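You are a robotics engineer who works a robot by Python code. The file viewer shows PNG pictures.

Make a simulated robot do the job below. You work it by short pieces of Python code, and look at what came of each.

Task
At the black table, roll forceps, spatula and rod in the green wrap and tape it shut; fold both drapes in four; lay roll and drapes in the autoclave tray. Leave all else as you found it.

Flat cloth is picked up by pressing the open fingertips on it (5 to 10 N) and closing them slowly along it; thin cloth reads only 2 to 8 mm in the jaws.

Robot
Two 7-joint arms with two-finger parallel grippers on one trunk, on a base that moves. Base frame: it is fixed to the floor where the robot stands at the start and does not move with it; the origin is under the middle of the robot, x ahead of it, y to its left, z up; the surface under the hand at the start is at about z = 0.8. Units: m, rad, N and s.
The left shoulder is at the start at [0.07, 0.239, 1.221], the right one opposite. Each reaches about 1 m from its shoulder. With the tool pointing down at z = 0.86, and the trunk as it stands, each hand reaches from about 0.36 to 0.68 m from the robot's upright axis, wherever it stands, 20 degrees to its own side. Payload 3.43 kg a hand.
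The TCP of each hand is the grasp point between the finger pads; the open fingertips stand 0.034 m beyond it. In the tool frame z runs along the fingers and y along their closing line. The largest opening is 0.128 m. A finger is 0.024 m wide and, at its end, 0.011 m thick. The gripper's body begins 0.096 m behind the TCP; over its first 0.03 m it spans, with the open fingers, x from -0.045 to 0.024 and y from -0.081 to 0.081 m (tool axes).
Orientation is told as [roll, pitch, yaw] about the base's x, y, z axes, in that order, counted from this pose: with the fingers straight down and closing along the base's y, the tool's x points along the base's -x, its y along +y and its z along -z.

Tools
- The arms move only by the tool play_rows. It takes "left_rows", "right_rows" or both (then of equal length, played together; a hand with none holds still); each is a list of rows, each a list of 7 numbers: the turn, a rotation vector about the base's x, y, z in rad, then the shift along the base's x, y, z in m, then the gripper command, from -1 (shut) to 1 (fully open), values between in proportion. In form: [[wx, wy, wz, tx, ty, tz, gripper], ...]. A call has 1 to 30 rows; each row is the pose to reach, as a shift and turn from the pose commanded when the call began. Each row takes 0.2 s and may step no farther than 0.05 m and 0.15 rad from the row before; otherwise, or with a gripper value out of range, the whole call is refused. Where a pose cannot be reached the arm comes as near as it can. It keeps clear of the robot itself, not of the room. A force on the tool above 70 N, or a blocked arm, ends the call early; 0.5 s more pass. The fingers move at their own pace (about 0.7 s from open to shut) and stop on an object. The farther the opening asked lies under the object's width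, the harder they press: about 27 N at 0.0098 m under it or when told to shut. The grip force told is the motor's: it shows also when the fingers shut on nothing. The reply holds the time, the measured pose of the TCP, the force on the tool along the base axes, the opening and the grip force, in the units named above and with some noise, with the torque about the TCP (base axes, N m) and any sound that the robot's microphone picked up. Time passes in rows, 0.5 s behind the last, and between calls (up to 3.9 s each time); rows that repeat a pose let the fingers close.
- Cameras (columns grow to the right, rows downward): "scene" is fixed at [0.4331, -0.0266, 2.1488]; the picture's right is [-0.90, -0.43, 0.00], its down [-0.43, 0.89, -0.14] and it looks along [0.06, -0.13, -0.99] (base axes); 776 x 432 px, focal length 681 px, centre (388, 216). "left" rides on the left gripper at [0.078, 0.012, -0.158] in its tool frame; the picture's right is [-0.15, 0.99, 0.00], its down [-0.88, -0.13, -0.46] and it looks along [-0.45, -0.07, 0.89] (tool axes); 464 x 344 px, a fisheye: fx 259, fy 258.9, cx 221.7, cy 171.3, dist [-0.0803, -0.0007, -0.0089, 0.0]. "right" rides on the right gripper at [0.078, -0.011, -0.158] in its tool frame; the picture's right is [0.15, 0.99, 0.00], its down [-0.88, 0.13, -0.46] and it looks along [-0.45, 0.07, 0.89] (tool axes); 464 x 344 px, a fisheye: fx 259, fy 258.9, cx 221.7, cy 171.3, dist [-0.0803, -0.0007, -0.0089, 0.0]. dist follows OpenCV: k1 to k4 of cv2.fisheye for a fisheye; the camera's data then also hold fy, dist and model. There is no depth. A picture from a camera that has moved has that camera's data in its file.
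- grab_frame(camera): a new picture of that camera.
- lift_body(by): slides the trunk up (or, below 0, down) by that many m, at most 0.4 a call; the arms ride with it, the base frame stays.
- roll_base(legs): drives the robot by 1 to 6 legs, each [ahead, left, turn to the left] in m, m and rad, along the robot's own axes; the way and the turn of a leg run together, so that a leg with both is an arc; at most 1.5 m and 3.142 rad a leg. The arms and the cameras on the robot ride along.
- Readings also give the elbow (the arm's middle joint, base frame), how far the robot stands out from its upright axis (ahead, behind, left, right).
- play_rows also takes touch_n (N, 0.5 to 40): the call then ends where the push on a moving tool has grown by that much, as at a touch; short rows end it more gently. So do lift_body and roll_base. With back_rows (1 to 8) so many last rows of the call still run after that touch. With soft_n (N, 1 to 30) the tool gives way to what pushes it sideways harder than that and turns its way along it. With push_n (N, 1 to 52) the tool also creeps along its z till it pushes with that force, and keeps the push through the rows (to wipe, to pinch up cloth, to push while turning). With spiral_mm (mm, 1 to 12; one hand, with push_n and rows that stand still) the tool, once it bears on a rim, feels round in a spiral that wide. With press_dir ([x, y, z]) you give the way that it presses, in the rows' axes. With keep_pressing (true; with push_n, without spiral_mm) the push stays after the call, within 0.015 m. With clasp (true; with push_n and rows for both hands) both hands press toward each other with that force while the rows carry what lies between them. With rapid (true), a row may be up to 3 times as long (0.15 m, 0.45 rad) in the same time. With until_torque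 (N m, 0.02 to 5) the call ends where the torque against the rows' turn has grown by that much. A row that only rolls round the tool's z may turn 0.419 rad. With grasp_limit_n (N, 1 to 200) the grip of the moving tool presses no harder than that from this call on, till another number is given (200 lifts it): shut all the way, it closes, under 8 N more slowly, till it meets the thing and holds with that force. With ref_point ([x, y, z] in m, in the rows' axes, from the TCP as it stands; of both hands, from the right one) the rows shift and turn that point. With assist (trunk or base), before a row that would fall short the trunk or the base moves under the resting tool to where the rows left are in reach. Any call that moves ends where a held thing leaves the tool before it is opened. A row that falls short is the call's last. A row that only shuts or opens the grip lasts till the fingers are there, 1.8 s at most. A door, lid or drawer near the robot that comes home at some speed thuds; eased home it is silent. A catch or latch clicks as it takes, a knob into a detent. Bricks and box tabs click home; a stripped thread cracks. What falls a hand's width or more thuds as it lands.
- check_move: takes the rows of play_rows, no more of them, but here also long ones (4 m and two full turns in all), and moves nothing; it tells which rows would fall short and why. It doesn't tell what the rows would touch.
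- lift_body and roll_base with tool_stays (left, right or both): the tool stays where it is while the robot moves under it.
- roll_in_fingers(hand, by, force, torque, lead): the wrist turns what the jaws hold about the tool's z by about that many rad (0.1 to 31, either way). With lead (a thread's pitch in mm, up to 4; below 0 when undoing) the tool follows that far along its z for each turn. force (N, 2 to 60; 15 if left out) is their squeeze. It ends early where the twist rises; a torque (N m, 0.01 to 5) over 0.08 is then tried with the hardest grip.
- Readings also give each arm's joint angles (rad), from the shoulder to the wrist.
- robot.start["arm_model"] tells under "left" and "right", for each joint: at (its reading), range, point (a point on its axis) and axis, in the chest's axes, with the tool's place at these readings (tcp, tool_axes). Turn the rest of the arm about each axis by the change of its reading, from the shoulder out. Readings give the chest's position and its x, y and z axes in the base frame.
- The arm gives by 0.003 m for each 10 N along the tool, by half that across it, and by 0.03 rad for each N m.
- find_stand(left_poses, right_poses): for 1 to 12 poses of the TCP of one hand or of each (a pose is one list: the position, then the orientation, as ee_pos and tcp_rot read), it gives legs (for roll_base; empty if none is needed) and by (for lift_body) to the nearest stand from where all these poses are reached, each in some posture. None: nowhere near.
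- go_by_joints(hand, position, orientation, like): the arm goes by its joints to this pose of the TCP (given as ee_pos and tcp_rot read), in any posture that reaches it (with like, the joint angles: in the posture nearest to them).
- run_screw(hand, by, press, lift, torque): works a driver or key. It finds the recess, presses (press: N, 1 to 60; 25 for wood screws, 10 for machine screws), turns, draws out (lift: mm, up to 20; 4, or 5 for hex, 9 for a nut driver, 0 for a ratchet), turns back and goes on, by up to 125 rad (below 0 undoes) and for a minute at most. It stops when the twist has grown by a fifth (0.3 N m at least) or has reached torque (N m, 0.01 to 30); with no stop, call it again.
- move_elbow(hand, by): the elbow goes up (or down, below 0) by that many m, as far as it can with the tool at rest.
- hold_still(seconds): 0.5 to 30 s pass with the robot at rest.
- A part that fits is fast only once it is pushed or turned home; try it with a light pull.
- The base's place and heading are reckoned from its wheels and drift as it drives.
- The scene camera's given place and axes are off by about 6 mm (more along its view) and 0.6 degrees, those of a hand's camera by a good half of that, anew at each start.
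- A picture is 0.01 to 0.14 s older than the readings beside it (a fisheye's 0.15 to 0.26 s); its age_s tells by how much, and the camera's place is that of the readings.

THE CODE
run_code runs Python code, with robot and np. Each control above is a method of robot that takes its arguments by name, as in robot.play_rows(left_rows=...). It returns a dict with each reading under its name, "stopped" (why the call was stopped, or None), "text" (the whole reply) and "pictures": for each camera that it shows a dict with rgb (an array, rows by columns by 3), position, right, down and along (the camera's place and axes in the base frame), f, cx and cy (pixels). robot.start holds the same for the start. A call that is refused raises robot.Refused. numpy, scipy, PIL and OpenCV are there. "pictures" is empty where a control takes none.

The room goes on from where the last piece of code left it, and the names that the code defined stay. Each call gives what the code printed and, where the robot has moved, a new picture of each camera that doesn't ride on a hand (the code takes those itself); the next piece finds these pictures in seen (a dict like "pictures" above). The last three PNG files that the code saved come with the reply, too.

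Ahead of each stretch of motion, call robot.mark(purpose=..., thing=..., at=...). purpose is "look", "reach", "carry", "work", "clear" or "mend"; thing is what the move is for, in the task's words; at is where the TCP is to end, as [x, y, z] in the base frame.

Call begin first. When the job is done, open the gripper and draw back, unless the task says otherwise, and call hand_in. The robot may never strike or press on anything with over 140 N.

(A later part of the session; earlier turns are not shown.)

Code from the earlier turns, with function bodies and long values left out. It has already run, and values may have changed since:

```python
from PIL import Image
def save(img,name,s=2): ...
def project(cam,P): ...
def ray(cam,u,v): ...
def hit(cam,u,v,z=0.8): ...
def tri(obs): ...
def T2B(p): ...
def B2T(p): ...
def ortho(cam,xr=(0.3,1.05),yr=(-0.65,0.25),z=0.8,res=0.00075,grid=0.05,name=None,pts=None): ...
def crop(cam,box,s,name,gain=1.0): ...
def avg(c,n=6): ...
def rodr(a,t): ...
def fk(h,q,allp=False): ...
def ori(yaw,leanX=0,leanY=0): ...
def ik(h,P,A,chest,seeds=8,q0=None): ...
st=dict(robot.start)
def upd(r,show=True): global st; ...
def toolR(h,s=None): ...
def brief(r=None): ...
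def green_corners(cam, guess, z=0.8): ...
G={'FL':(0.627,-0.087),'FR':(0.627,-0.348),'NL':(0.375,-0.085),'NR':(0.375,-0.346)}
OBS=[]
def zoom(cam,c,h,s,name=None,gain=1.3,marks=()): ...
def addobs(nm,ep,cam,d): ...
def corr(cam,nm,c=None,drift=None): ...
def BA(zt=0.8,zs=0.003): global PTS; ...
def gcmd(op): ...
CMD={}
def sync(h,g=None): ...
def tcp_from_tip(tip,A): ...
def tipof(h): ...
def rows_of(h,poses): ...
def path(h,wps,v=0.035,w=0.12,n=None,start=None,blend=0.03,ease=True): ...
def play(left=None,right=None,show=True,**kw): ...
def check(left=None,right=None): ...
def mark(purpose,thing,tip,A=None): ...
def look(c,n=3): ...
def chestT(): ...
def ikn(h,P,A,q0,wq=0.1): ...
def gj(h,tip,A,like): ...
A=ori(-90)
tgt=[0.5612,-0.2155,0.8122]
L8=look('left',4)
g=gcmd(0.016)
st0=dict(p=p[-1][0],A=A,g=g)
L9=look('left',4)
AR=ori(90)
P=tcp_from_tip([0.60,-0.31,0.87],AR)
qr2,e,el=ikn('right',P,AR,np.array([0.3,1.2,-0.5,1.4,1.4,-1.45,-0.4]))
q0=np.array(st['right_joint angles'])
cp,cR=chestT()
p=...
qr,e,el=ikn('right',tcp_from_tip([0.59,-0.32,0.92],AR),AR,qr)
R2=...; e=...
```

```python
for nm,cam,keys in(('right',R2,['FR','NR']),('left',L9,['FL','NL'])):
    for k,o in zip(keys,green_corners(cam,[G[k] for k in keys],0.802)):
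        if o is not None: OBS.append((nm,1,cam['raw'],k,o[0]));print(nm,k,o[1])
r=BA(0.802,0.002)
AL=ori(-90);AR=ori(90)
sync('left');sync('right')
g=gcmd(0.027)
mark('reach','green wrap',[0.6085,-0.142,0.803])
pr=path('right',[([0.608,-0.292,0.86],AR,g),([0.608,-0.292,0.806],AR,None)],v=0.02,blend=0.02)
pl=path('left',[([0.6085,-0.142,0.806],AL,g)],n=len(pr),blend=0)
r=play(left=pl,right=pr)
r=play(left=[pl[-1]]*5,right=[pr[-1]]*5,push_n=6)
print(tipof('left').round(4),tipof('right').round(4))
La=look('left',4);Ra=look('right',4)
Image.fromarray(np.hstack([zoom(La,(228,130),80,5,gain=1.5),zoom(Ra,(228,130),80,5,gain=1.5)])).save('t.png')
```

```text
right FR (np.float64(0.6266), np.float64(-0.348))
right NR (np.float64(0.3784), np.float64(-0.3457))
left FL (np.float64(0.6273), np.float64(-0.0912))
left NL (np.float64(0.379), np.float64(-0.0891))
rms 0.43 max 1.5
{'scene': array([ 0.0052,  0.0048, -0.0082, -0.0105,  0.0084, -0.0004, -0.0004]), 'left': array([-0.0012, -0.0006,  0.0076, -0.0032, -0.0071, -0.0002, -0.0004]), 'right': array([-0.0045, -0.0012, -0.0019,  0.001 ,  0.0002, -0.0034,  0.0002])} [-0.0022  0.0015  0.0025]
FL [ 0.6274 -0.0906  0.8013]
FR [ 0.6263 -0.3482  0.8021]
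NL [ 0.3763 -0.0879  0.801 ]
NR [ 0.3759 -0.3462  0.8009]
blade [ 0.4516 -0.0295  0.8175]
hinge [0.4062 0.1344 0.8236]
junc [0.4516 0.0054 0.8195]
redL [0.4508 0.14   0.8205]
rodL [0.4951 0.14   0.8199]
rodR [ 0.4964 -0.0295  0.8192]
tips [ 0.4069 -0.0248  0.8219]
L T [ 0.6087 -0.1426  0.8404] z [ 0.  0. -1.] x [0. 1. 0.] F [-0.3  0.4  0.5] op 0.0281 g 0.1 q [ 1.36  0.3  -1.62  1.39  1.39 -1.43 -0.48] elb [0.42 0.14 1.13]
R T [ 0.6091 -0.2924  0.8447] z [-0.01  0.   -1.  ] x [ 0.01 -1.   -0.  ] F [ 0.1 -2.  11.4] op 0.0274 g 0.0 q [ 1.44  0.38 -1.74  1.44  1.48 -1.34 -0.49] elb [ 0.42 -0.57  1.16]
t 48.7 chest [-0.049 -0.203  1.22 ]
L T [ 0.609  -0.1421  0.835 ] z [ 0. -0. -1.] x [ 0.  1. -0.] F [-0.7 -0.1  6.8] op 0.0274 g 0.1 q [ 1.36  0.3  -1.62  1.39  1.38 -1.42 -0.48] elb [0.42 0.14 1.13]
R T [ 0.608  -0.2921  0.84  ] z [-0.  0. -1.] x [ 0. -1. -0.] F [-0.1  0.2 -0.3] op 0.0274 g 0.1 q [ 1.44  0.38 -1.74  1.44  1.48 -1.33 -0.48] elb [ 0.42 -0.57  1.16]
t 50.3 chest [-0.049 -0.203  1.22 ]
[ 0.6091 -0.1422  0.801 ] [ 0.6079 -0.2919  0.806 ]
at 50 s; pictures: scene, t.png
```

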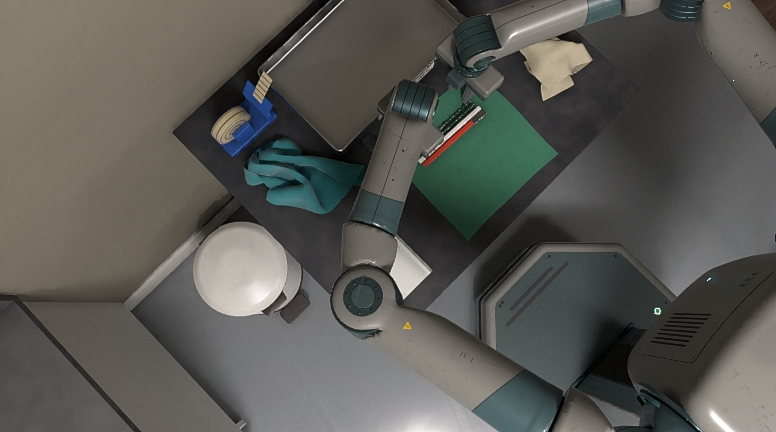

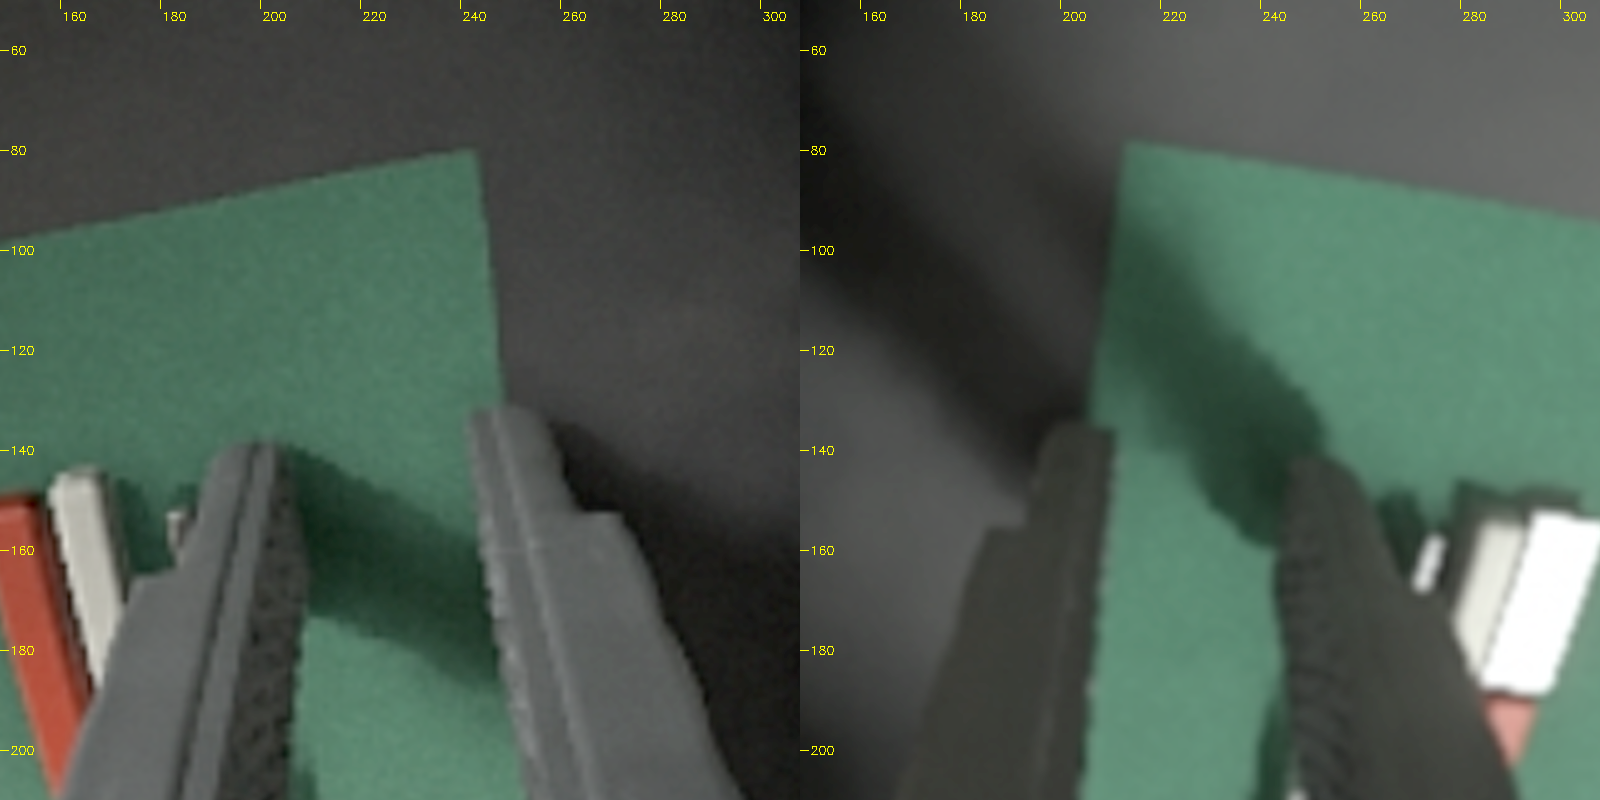

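```python
CMD['right']=dict(p=tcp_from_tip([0.608,-0.292,0.806],AR),A=AR,g=g)
r=play(right=[(CMD['right']['p'],AR,g)]*5,push_n=6)
print(tipof('left').round(4),tipof('right').round(4))
Ra=look('right',4);Sa=look('scene',4)
zoom(Ra,(228,160),100,5,'t.png',gain=1.5)
ortho(Sa,(0.45,0.70),(-0.38,-0.05),0.808,0.0003,grid=0.02,name='o_s.png');
```

```text
L T [ 0.6088 -0.1421  0.8351] z [ 0. -0. -1.] x [ 0.  1. -0.] F [1.  0.8 6.5] op 0.027 g 0.1 q [ 1.35  0.3  -1.62  1.38  1.38 -1.42 -0.48] elb [0.42 0.14 1.13]
R T [ 0.608  -0.2919  0.8351] z [ 0.  0. -1.] x [ 0. -1. -0.] F [-1.1 -1.4  8.5] op 0.027 g 0.1 q [ 1.43  0.38 -1.74  1.44  1.47 -1.32 -0.48] elb [ 0.42 -0.57  1.16]
t 51.5 chest [-0.05  -0.203  1.22 ]
[ 0.609  -0.1422  0.8011] [ 0.6081 -0.2917  0.8011]
at 52 s; pictures: scene, t.png, o_s.png
```

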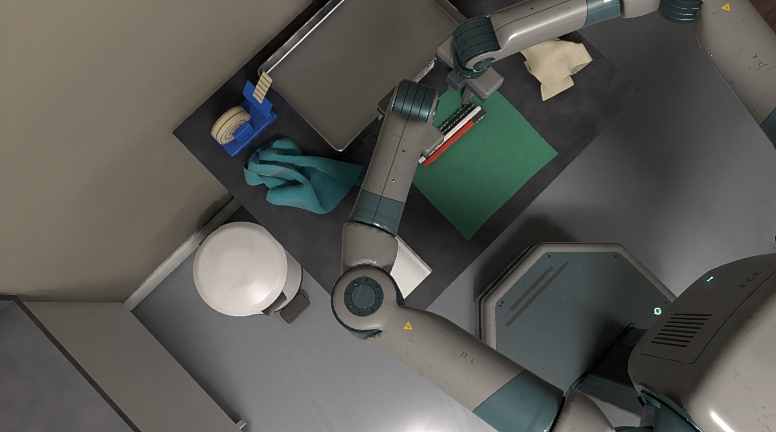

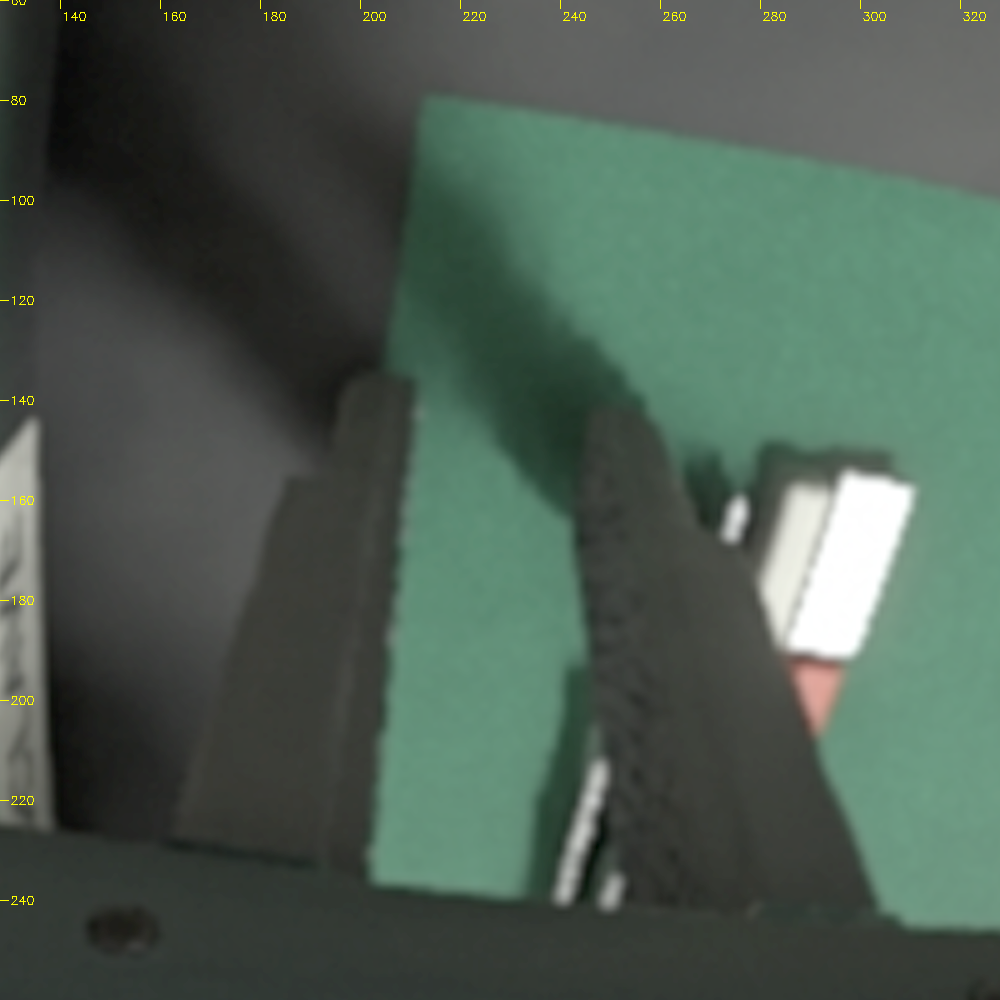

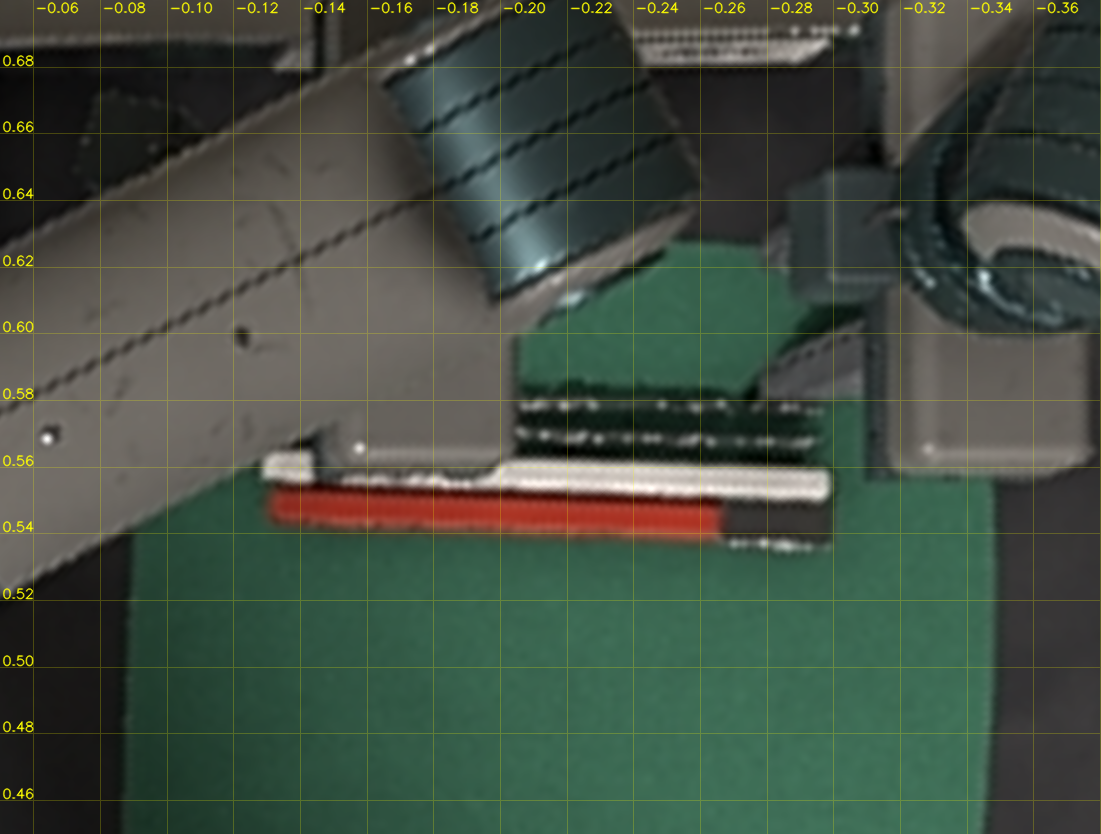

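```python
def close_rows(h,op0,n,shift=(0,0,0),op1=0.0,tail=1):
    c=CMD[h];out=[]
    for i in range(1,n+1):
        out.append((c['p']+np.array(shift)*i/n,c['A'],gcmd(op0+(op1-op0)*i/n)))
    return out+[out[-1]]*tail
mark('work','green wrap',[0.603,-0.142,0.801])
r=play(left=close_rows('left',0.027,8,(-0.005,0,0)),right=close_rows('right',0.027,8,(-0.005,0,0)))
def pair(c=(228,150),h=100,s=4,name='t.png',gain=1.5,n=4):
    global La,Ra
    La=look('left',n);Ra=look('right',n)
    Image.fromarray(np.hstack([zoom(La,c,h,s,gain=gain),zoom(Ra,c,h,s,gain=gain)])).save(name)
def top(xr=(0.33,0.72),yr=(-0.42,0.0),z=0.805,res=0.0004,grid=0.02,name='o_s.png',n=4,pts=None):
    global Sa
    Sa=look('scene',n);ortho(Sa,xr,yr,z,res,grid=grid,name=name,pts=pts)
pair();top()
```

```text
L T [ 0.6045 -0.142   0.835 ] z [ 0.01 -0.   -1.  ] x [ 0.  1. -0.] F [ 1.3 -0.4  5.5] op 0.0019 g 26.9 q [ 1.35  0.31 -1.62  1.41  1.37 -1.42 -0.46] elb [0.42 0.14 1.13]
R T [ 0.6041 -0.2912  0.8351] z [ 0.  0. -1.] x [ 0. -1.  0.] F [ 1.9 -0.3  5.7] op 0.0019 g 27.5 q [ 1.43  0.38 -1.75  1.46  1.46 -1.33 -0.46] elb [ 0.42 -0.57  1.16]
t 54.1 chest [-0.049 -0.203  1.22 ]
at 54 s; pictures: scene, t.png, o_s.png
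```

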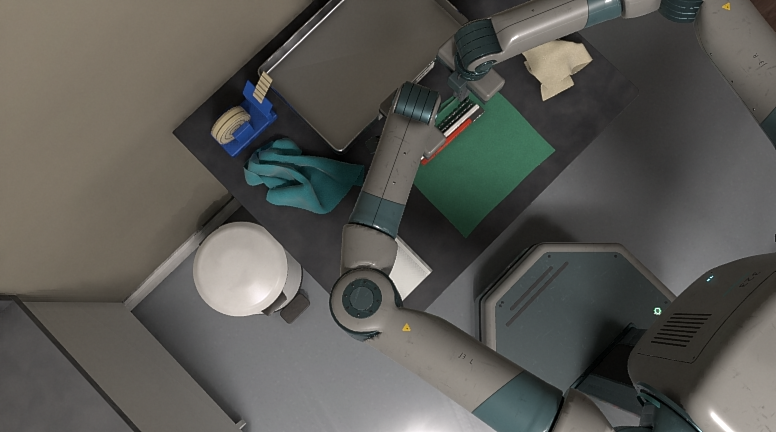

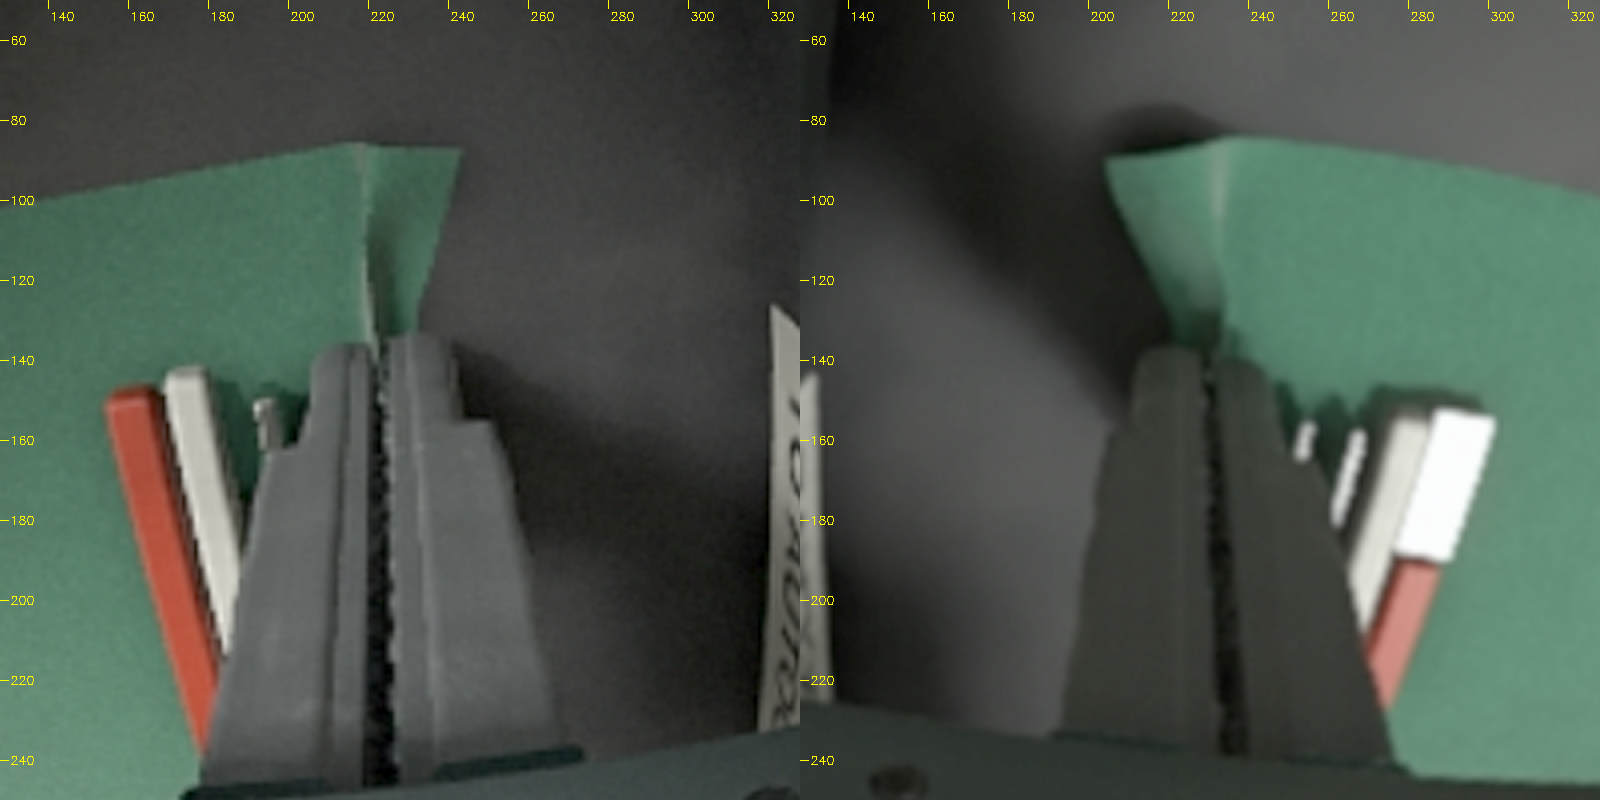

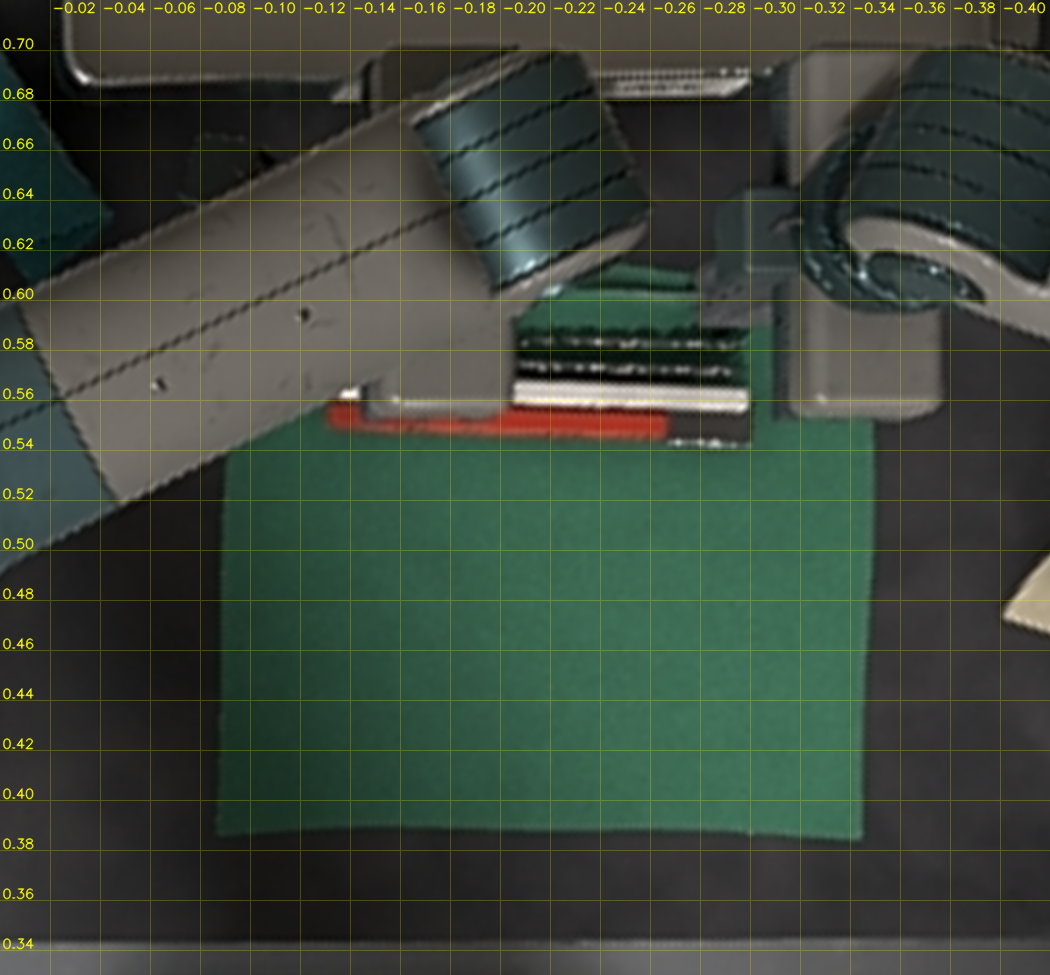

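```python
def both(wps,yl,yr,n=None,**kw):
    wl=[([x,yl,z],AL if a is None else ori(-90,a),g) for x,z,a,g in wps];wr=[([x,yr,z],AR if a is None else ori(90,a),g) for x,z,a,g in wps]
    pl=path('left',wl,n=n,**kw);pr=path('right',wr,n=len(pl),**kw)
    return pl,pr
# the commanded poses lie about 2 mm under the measured ones while pressing
for h in('left','right'):
    sync(h);CMD[h]['p'][2]-=0.0017
mark('work','green wrap',[0.570,-0.142,0.818])
pl,pr=both([(0.600,0.822,None,None),(0.585,0.825,None,None),(0.570,0.818,None,None)],-0.142,-0.2917,v=0.007,blend=0.008)
r=play(left=pl,right=pr)
pair();top()
```

```text
L T [ 0.5696 -0.1422  0.8513] z [-0.  0. -1.] x [-0.  1.  0.] F [0.6 0.1 0.4] op 0.0019 g 26.8 q [ 1.36  0.35 -1.61  1.56  1.37 -1.46 -0.35] elb [0.42 0.16 1.13]
R T [ 0.5695 -0.2922  0.8507] z [-0.01  0.   -1.  ] x [ 0. -1. -0.] F [0.7 0.7 0.1] op 0.0019 g 27.0 q [ 1.45  0.43 -1.74  1.6   1.45 -1.36 -0.37] elb [ 0.42 -0.59  1.16]
t 56.5 chest [-0.048 -0.203  1.22 ]
at 57 s; pictures: scene, t.png, o_s.png
```

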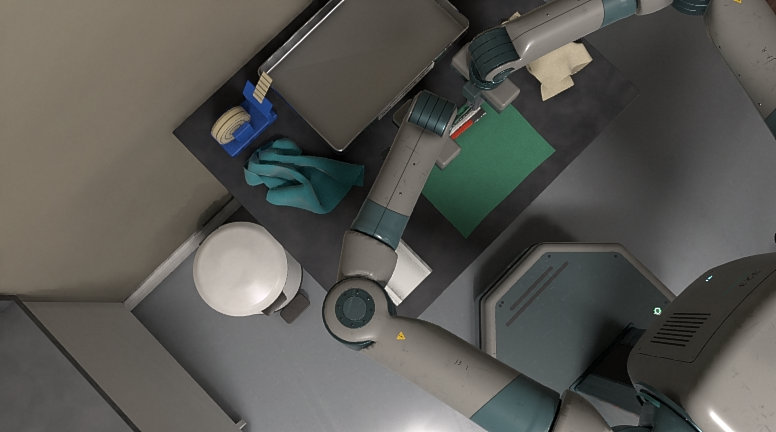

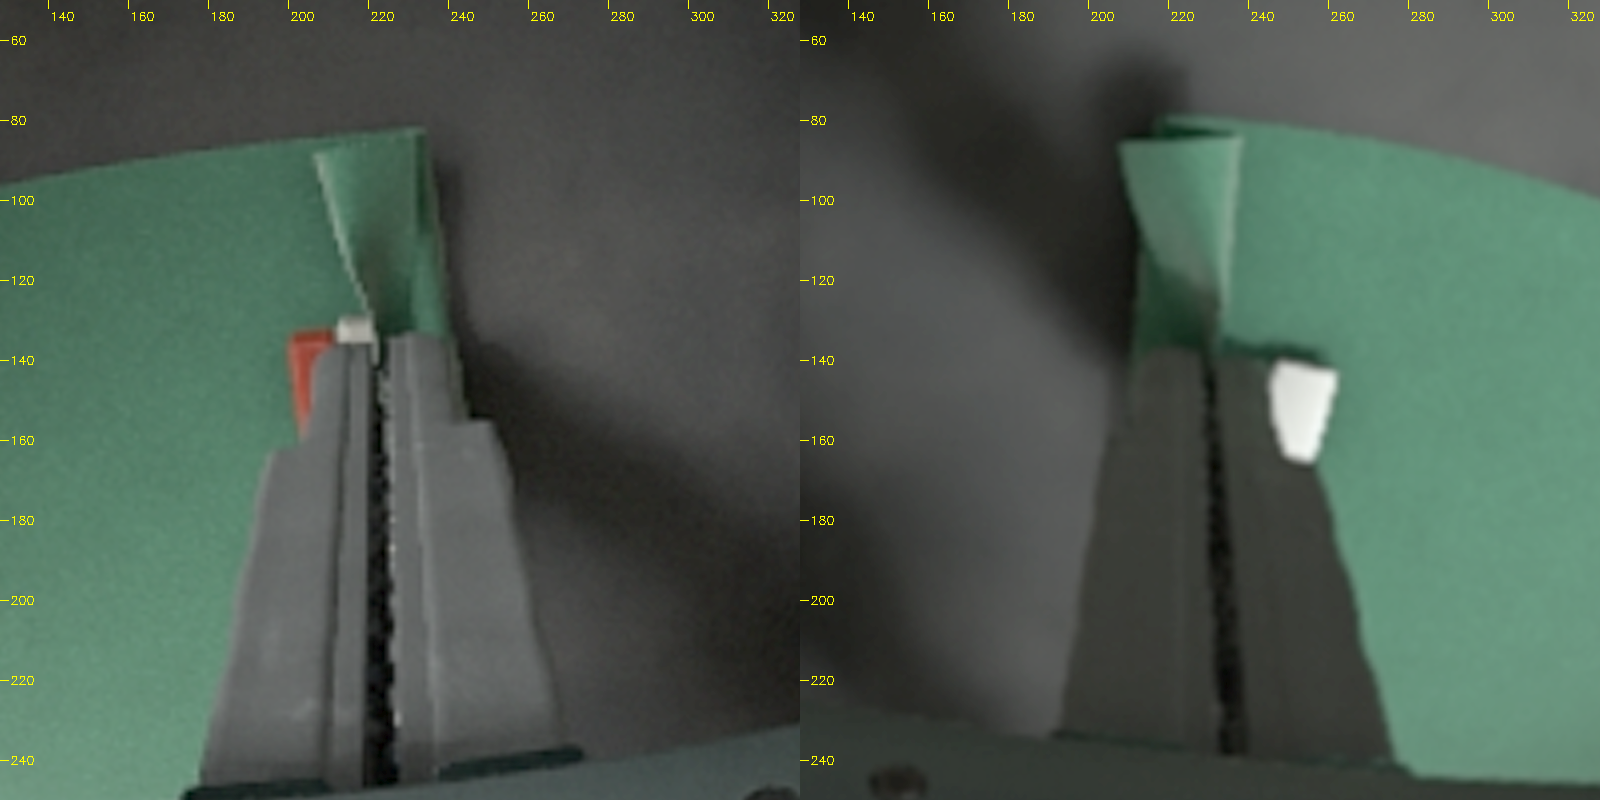

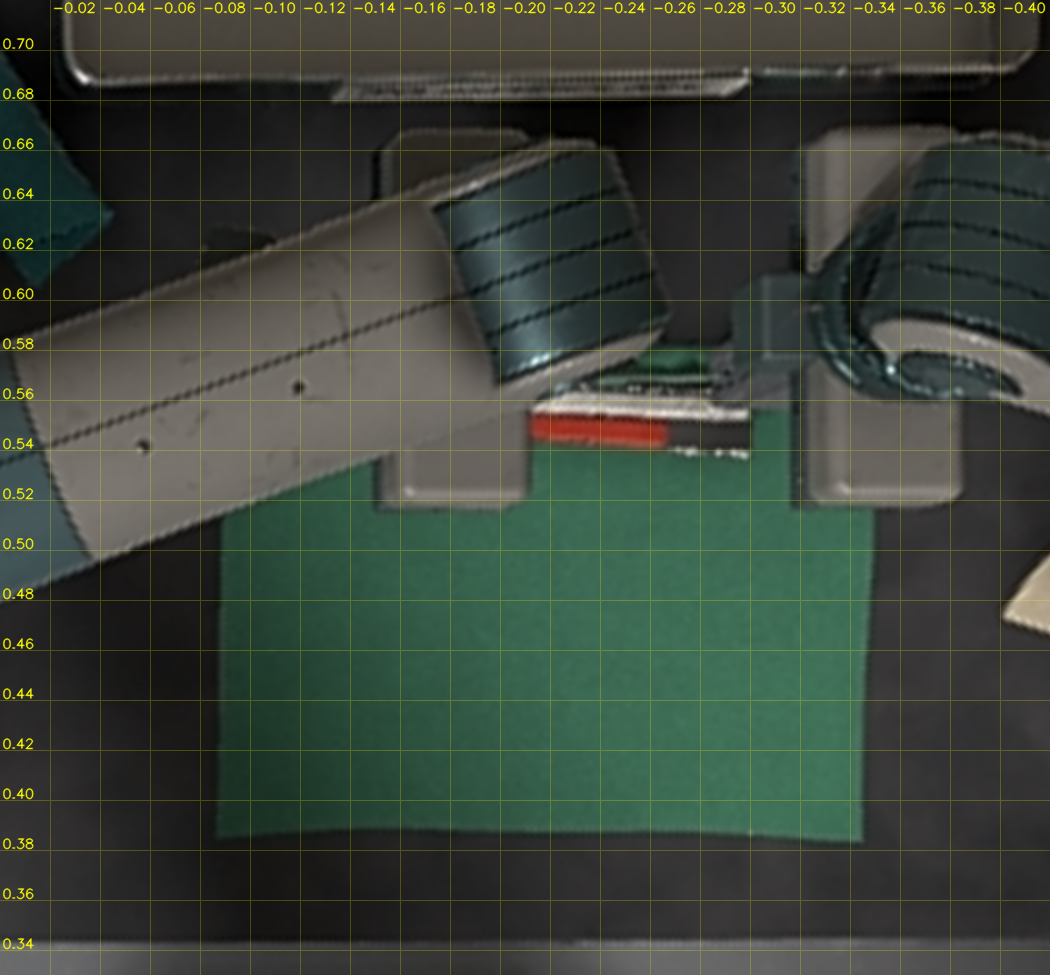

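```python
mark('work','green wrap',[0.549,-0.142,0.816])
pl,pr=both([(0.559,0.817,None,None)],-0.142,-0.2917,n=3,blend=0,ease=False)
for k in range(1,5):
    op=0.005*k
    pl.append((tcp_from_tip([0.559-op/2,-0.142,0.8165],AL),AL,gcmd(op)));pr.append((tcp_from_tip([0.559-op/2,-0.2917,0.8165],AR),AR,gcmd(op)))
r=play(left=pl,right=pr)
pair();top()
```

```text
L T [ 0.5487 -0.1429  0.8493] z [-0.  0. -1.] x [-0.  1.  0.] F [-0.   0.1  0.1] op 0.0198 g 0.0 q [ 1.35  0.37 -1.61  1.63  1.36 -1.47 -0.3 ] elb [0.41 0.17 1.13]
R T [ 0.548  -0.2924  0.8489] z [-0.01  0.   -1.  ] x [ 0. -1. -0.] F [ 0.2  0.2 -0.3] op 0.0201 g 0.1 q [ 1.45  0.45 -1.76  1.68  1.44 -1.35 -0.31] elb [ 0.42 -0.59  1.17]
t 59.3 chest [-0.048 -0.203  1.221]
at 59 s; pictures: scene, t.png, o_s.png
```

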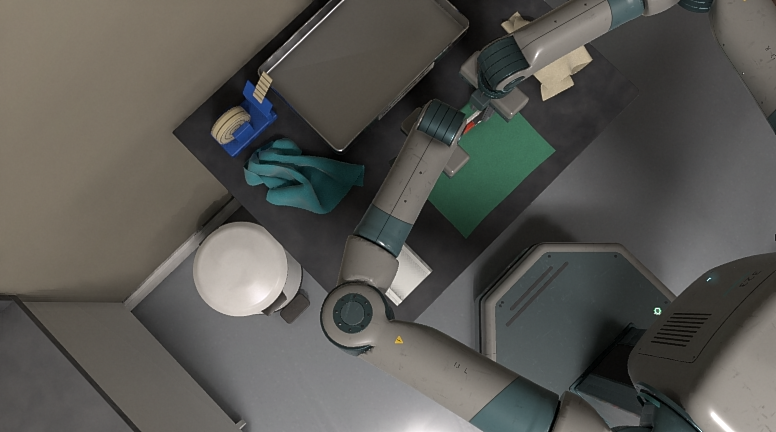

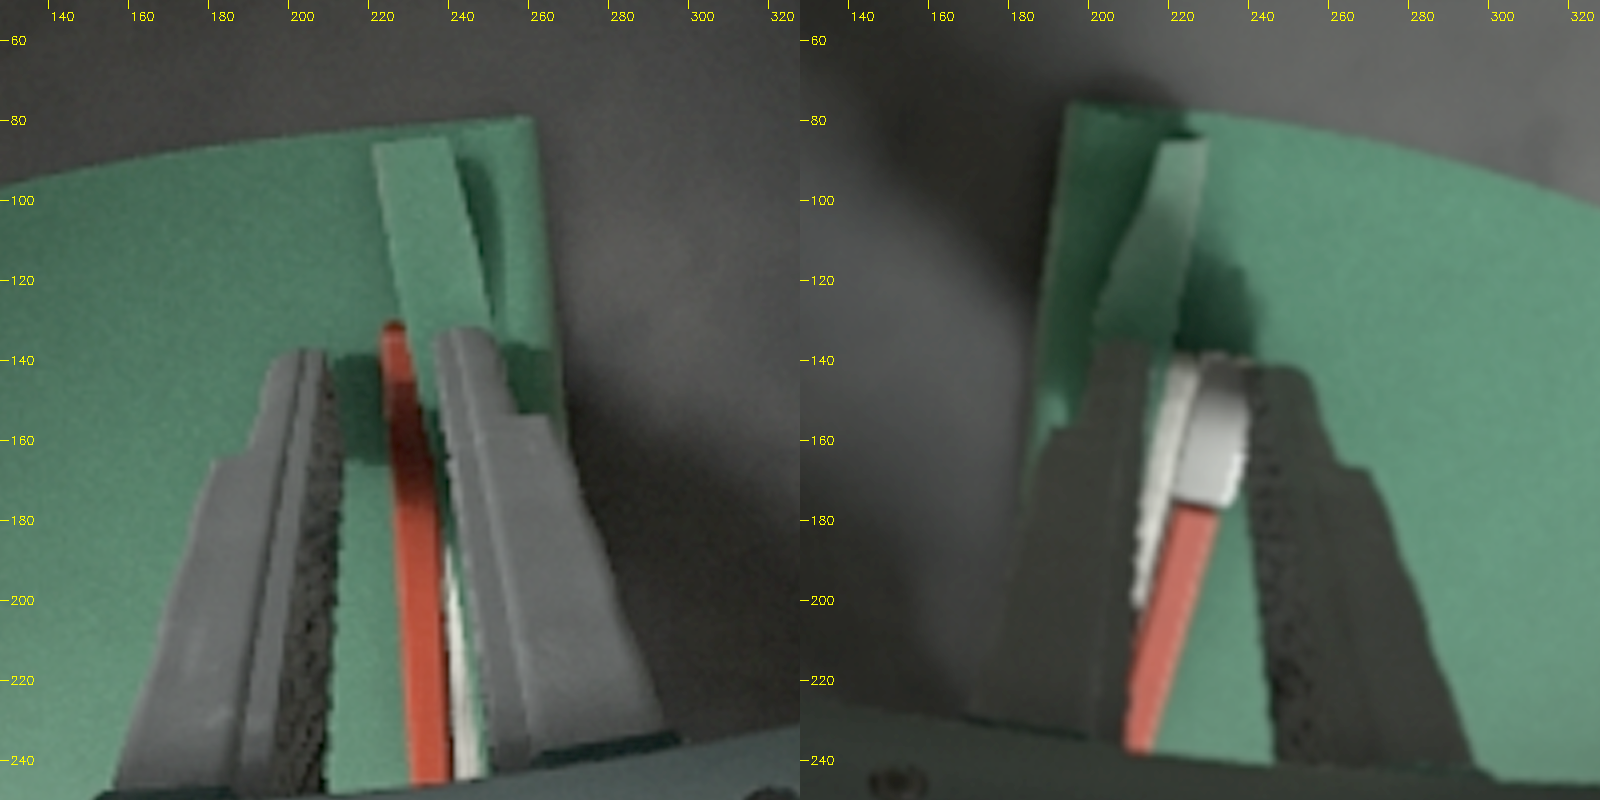

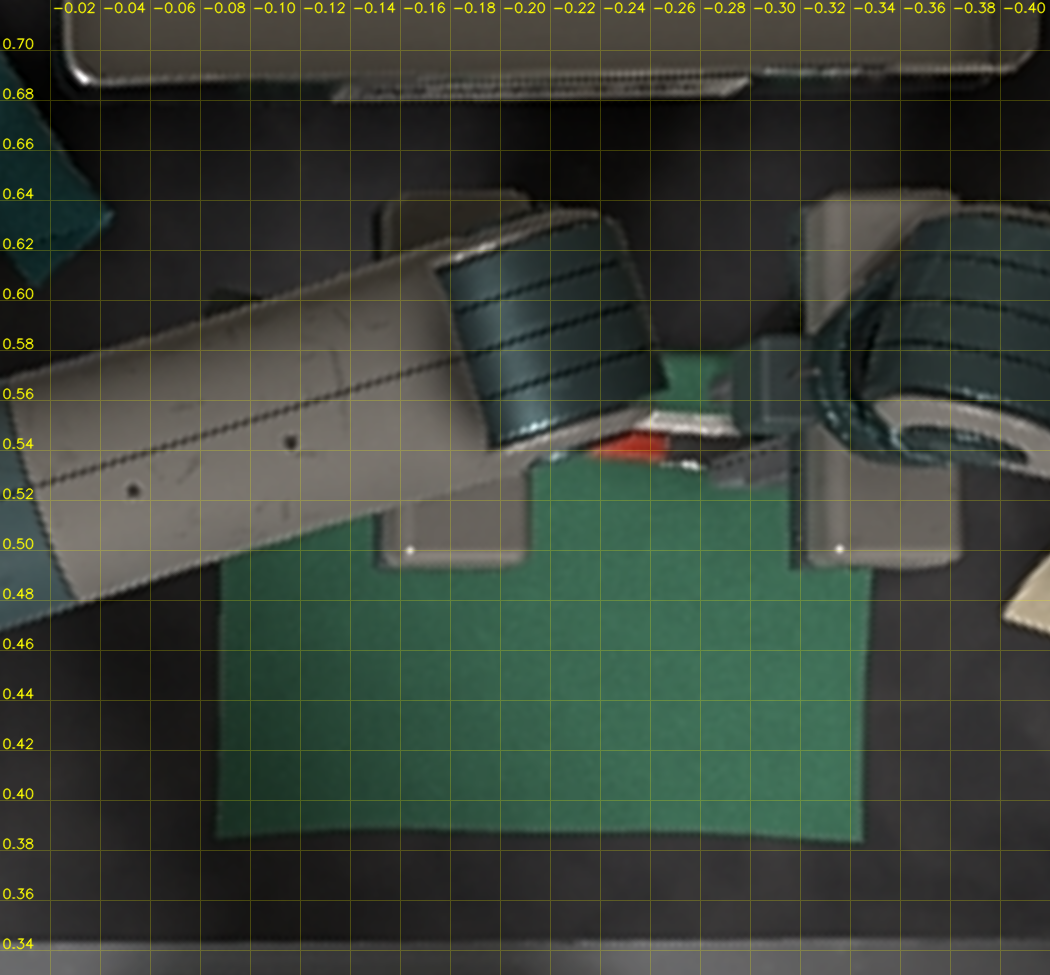

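```python
mark('work','green wrap',[0.52,-0.142,0.813])
pl,pr=both([(0.547,0.8132,None,None),(0.522,0.8128,None,None)],-0.142,-0.2917,v=0.005,blend=0.0,ease=False)
r=play(left=pl,right=pr)
pair();top()
```

```text
L T [ 0.5213 -0.1435  0.846 ] z [-0.  0. -1.] x [-0.  1.  0.] F [0.4 0.  0.4] op 0.0198 g 0.0 q [ 1.35  0.39 -1.64  1.72  1.34 -1.46 -0.22] elb [0.41 0.17 1.13]
R T [ 0.5209 -0.2925  0.8452] z [-0.01  0.   -1.  ] x [ 0. -1. -0.] F [ 0.9 -0.   0.3] op 0.0201 g 0.2 q [ 1.44  0.47 -1.76  1.77  1.41 -1.35 -0.24] elb [ 0.41 -0.6   1.16]
t 60.8 chest [-0.049 -0.203  1.221]
at 67 s; pictures: scene, t.png, o_s.png
```

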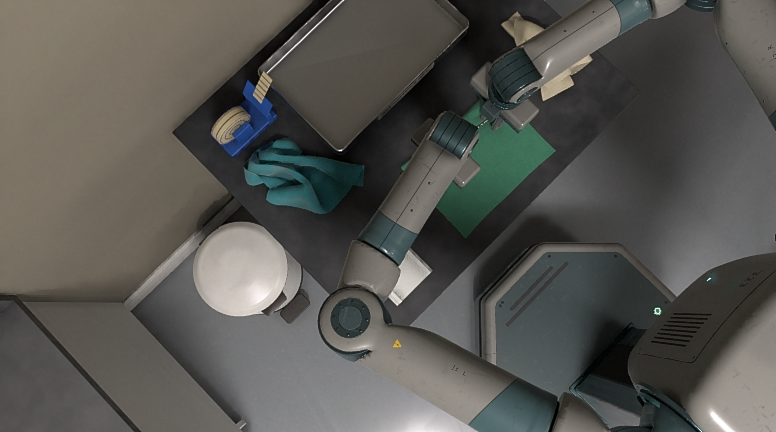

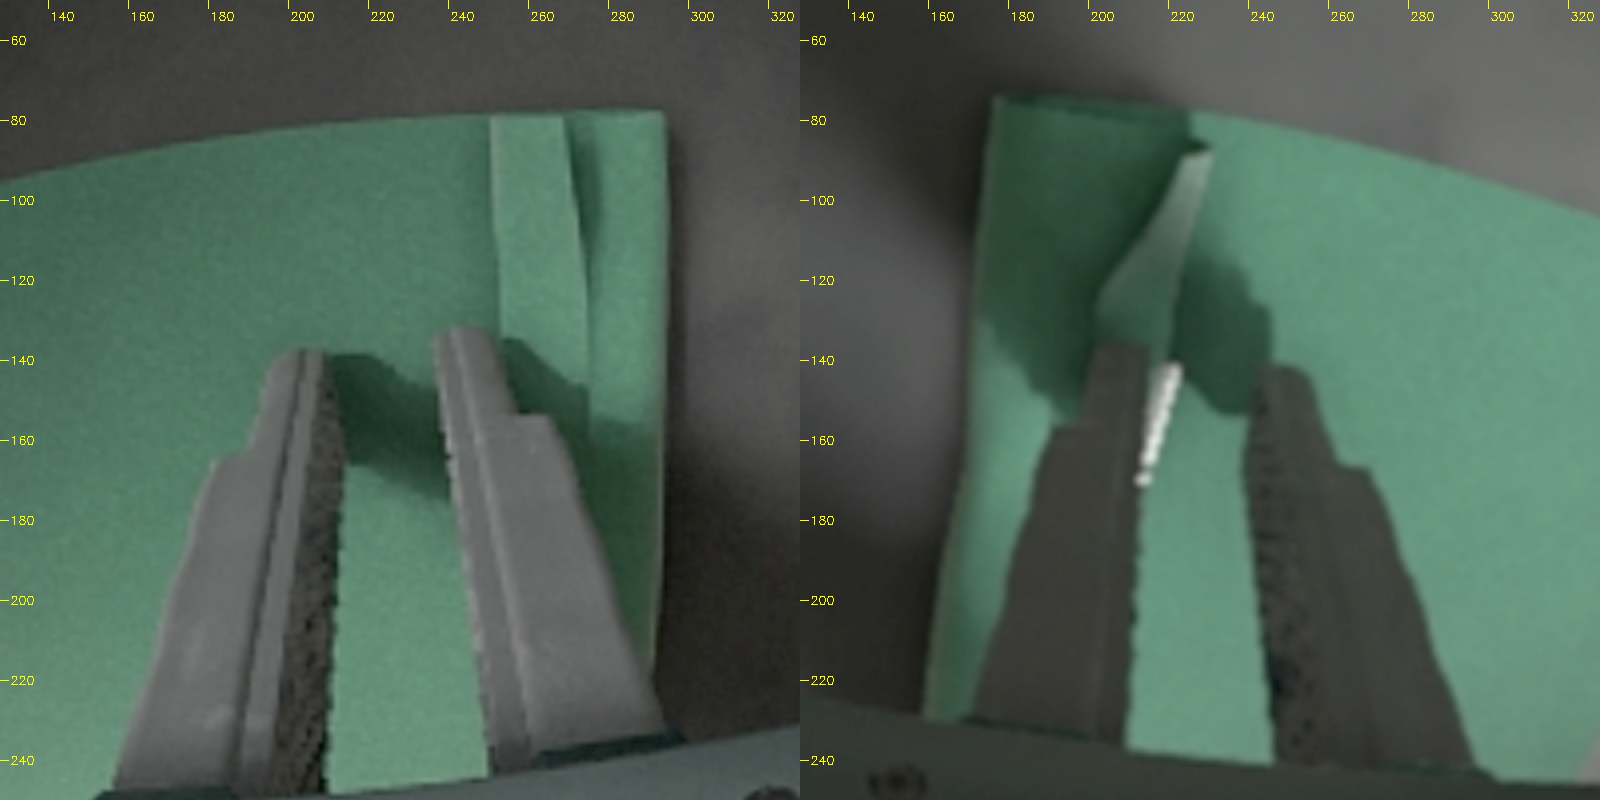

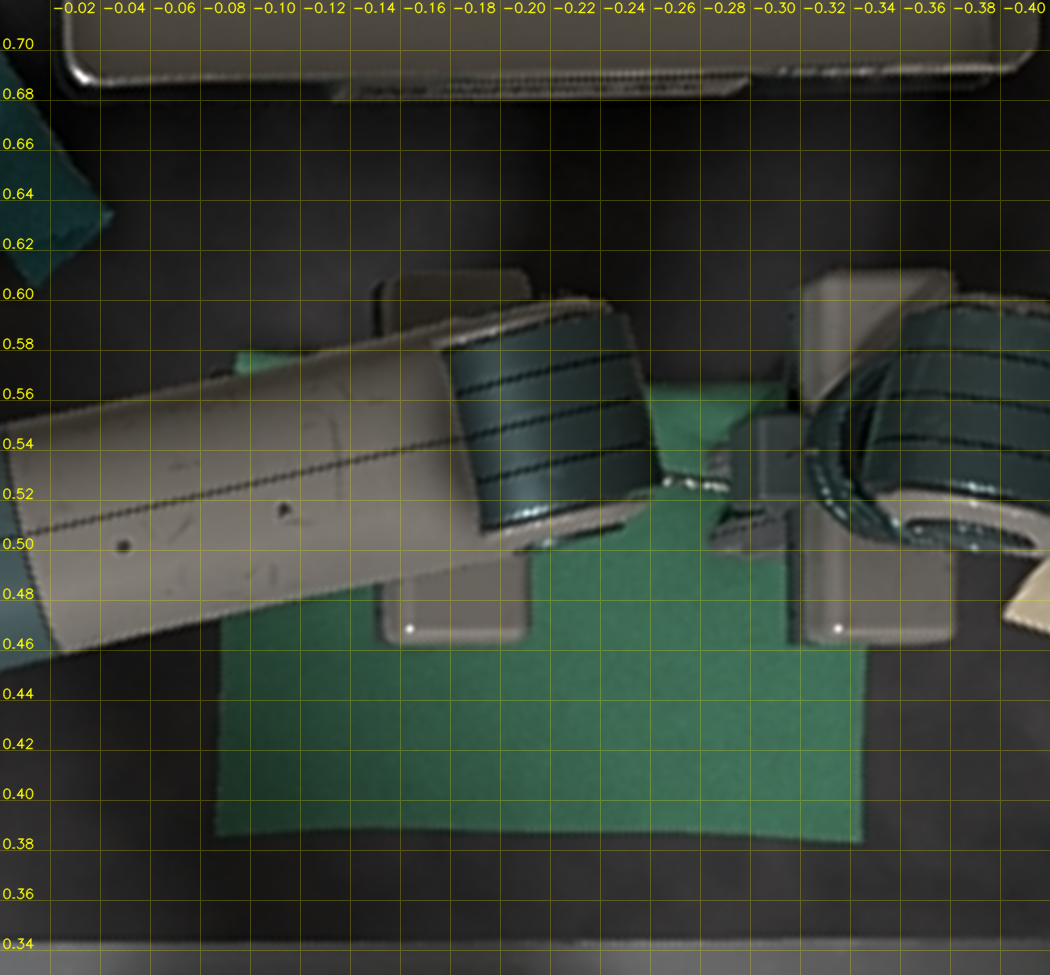

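```python
mark('reach','green wrap',[0.404,-0.142,0.81])
pl,pr=both([(0.515,0.835,None,None),(0.41,0.835,None,gcmd(0.024)),(0.405,0.812,None,None)],-0.142,-0.292,v=0.022,blend=0.015)
_=check(left=pl,right=pr)
if _['every row is in reach']:
    r=play(left=pl,right=pr)
    pair(h=130,s=3);top()
```

```text
check: every row is in reach
at 67 s; pictures: scene
```

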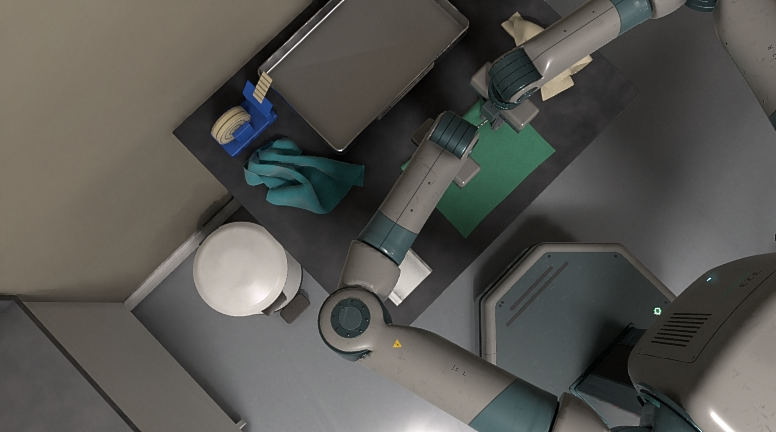

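```python
def okc(left=None,right=None): return 'every row is in reach' in check(left=left,right=right)['text']
r=play(left=pl,right=pr)
pair(h=130,s=3);top()
```

```text
L T [ 0.4045 -0.1424  0.8449] z [-0.    0.01 -1.  ] x [-0.    1.    0.01] F [ 0.1 -0.5  0.5] op 0.0224 g 0.1 q [ 1.32  0.44 -1.68  2.09  1.26 -1.51  0.1 ] elb [0.4  0.19 1.12]
R T [ 0.4042 -0.2931  0.8449] z [-0.01  0.   -1.  ] x [ 0. -1. -0.] F [ 0.5 -0.   0.3] op 0.0232 g 0.1 q [ 1.41  0.52 -1.8   2.14  1.29 -1.39  0.09] elb [ 0.4  -0.62  1.15]
t 73.8 chest [-0.049 -0.202  1.221]
at 74 s; pictures: scene, t.png, o_s.png
```

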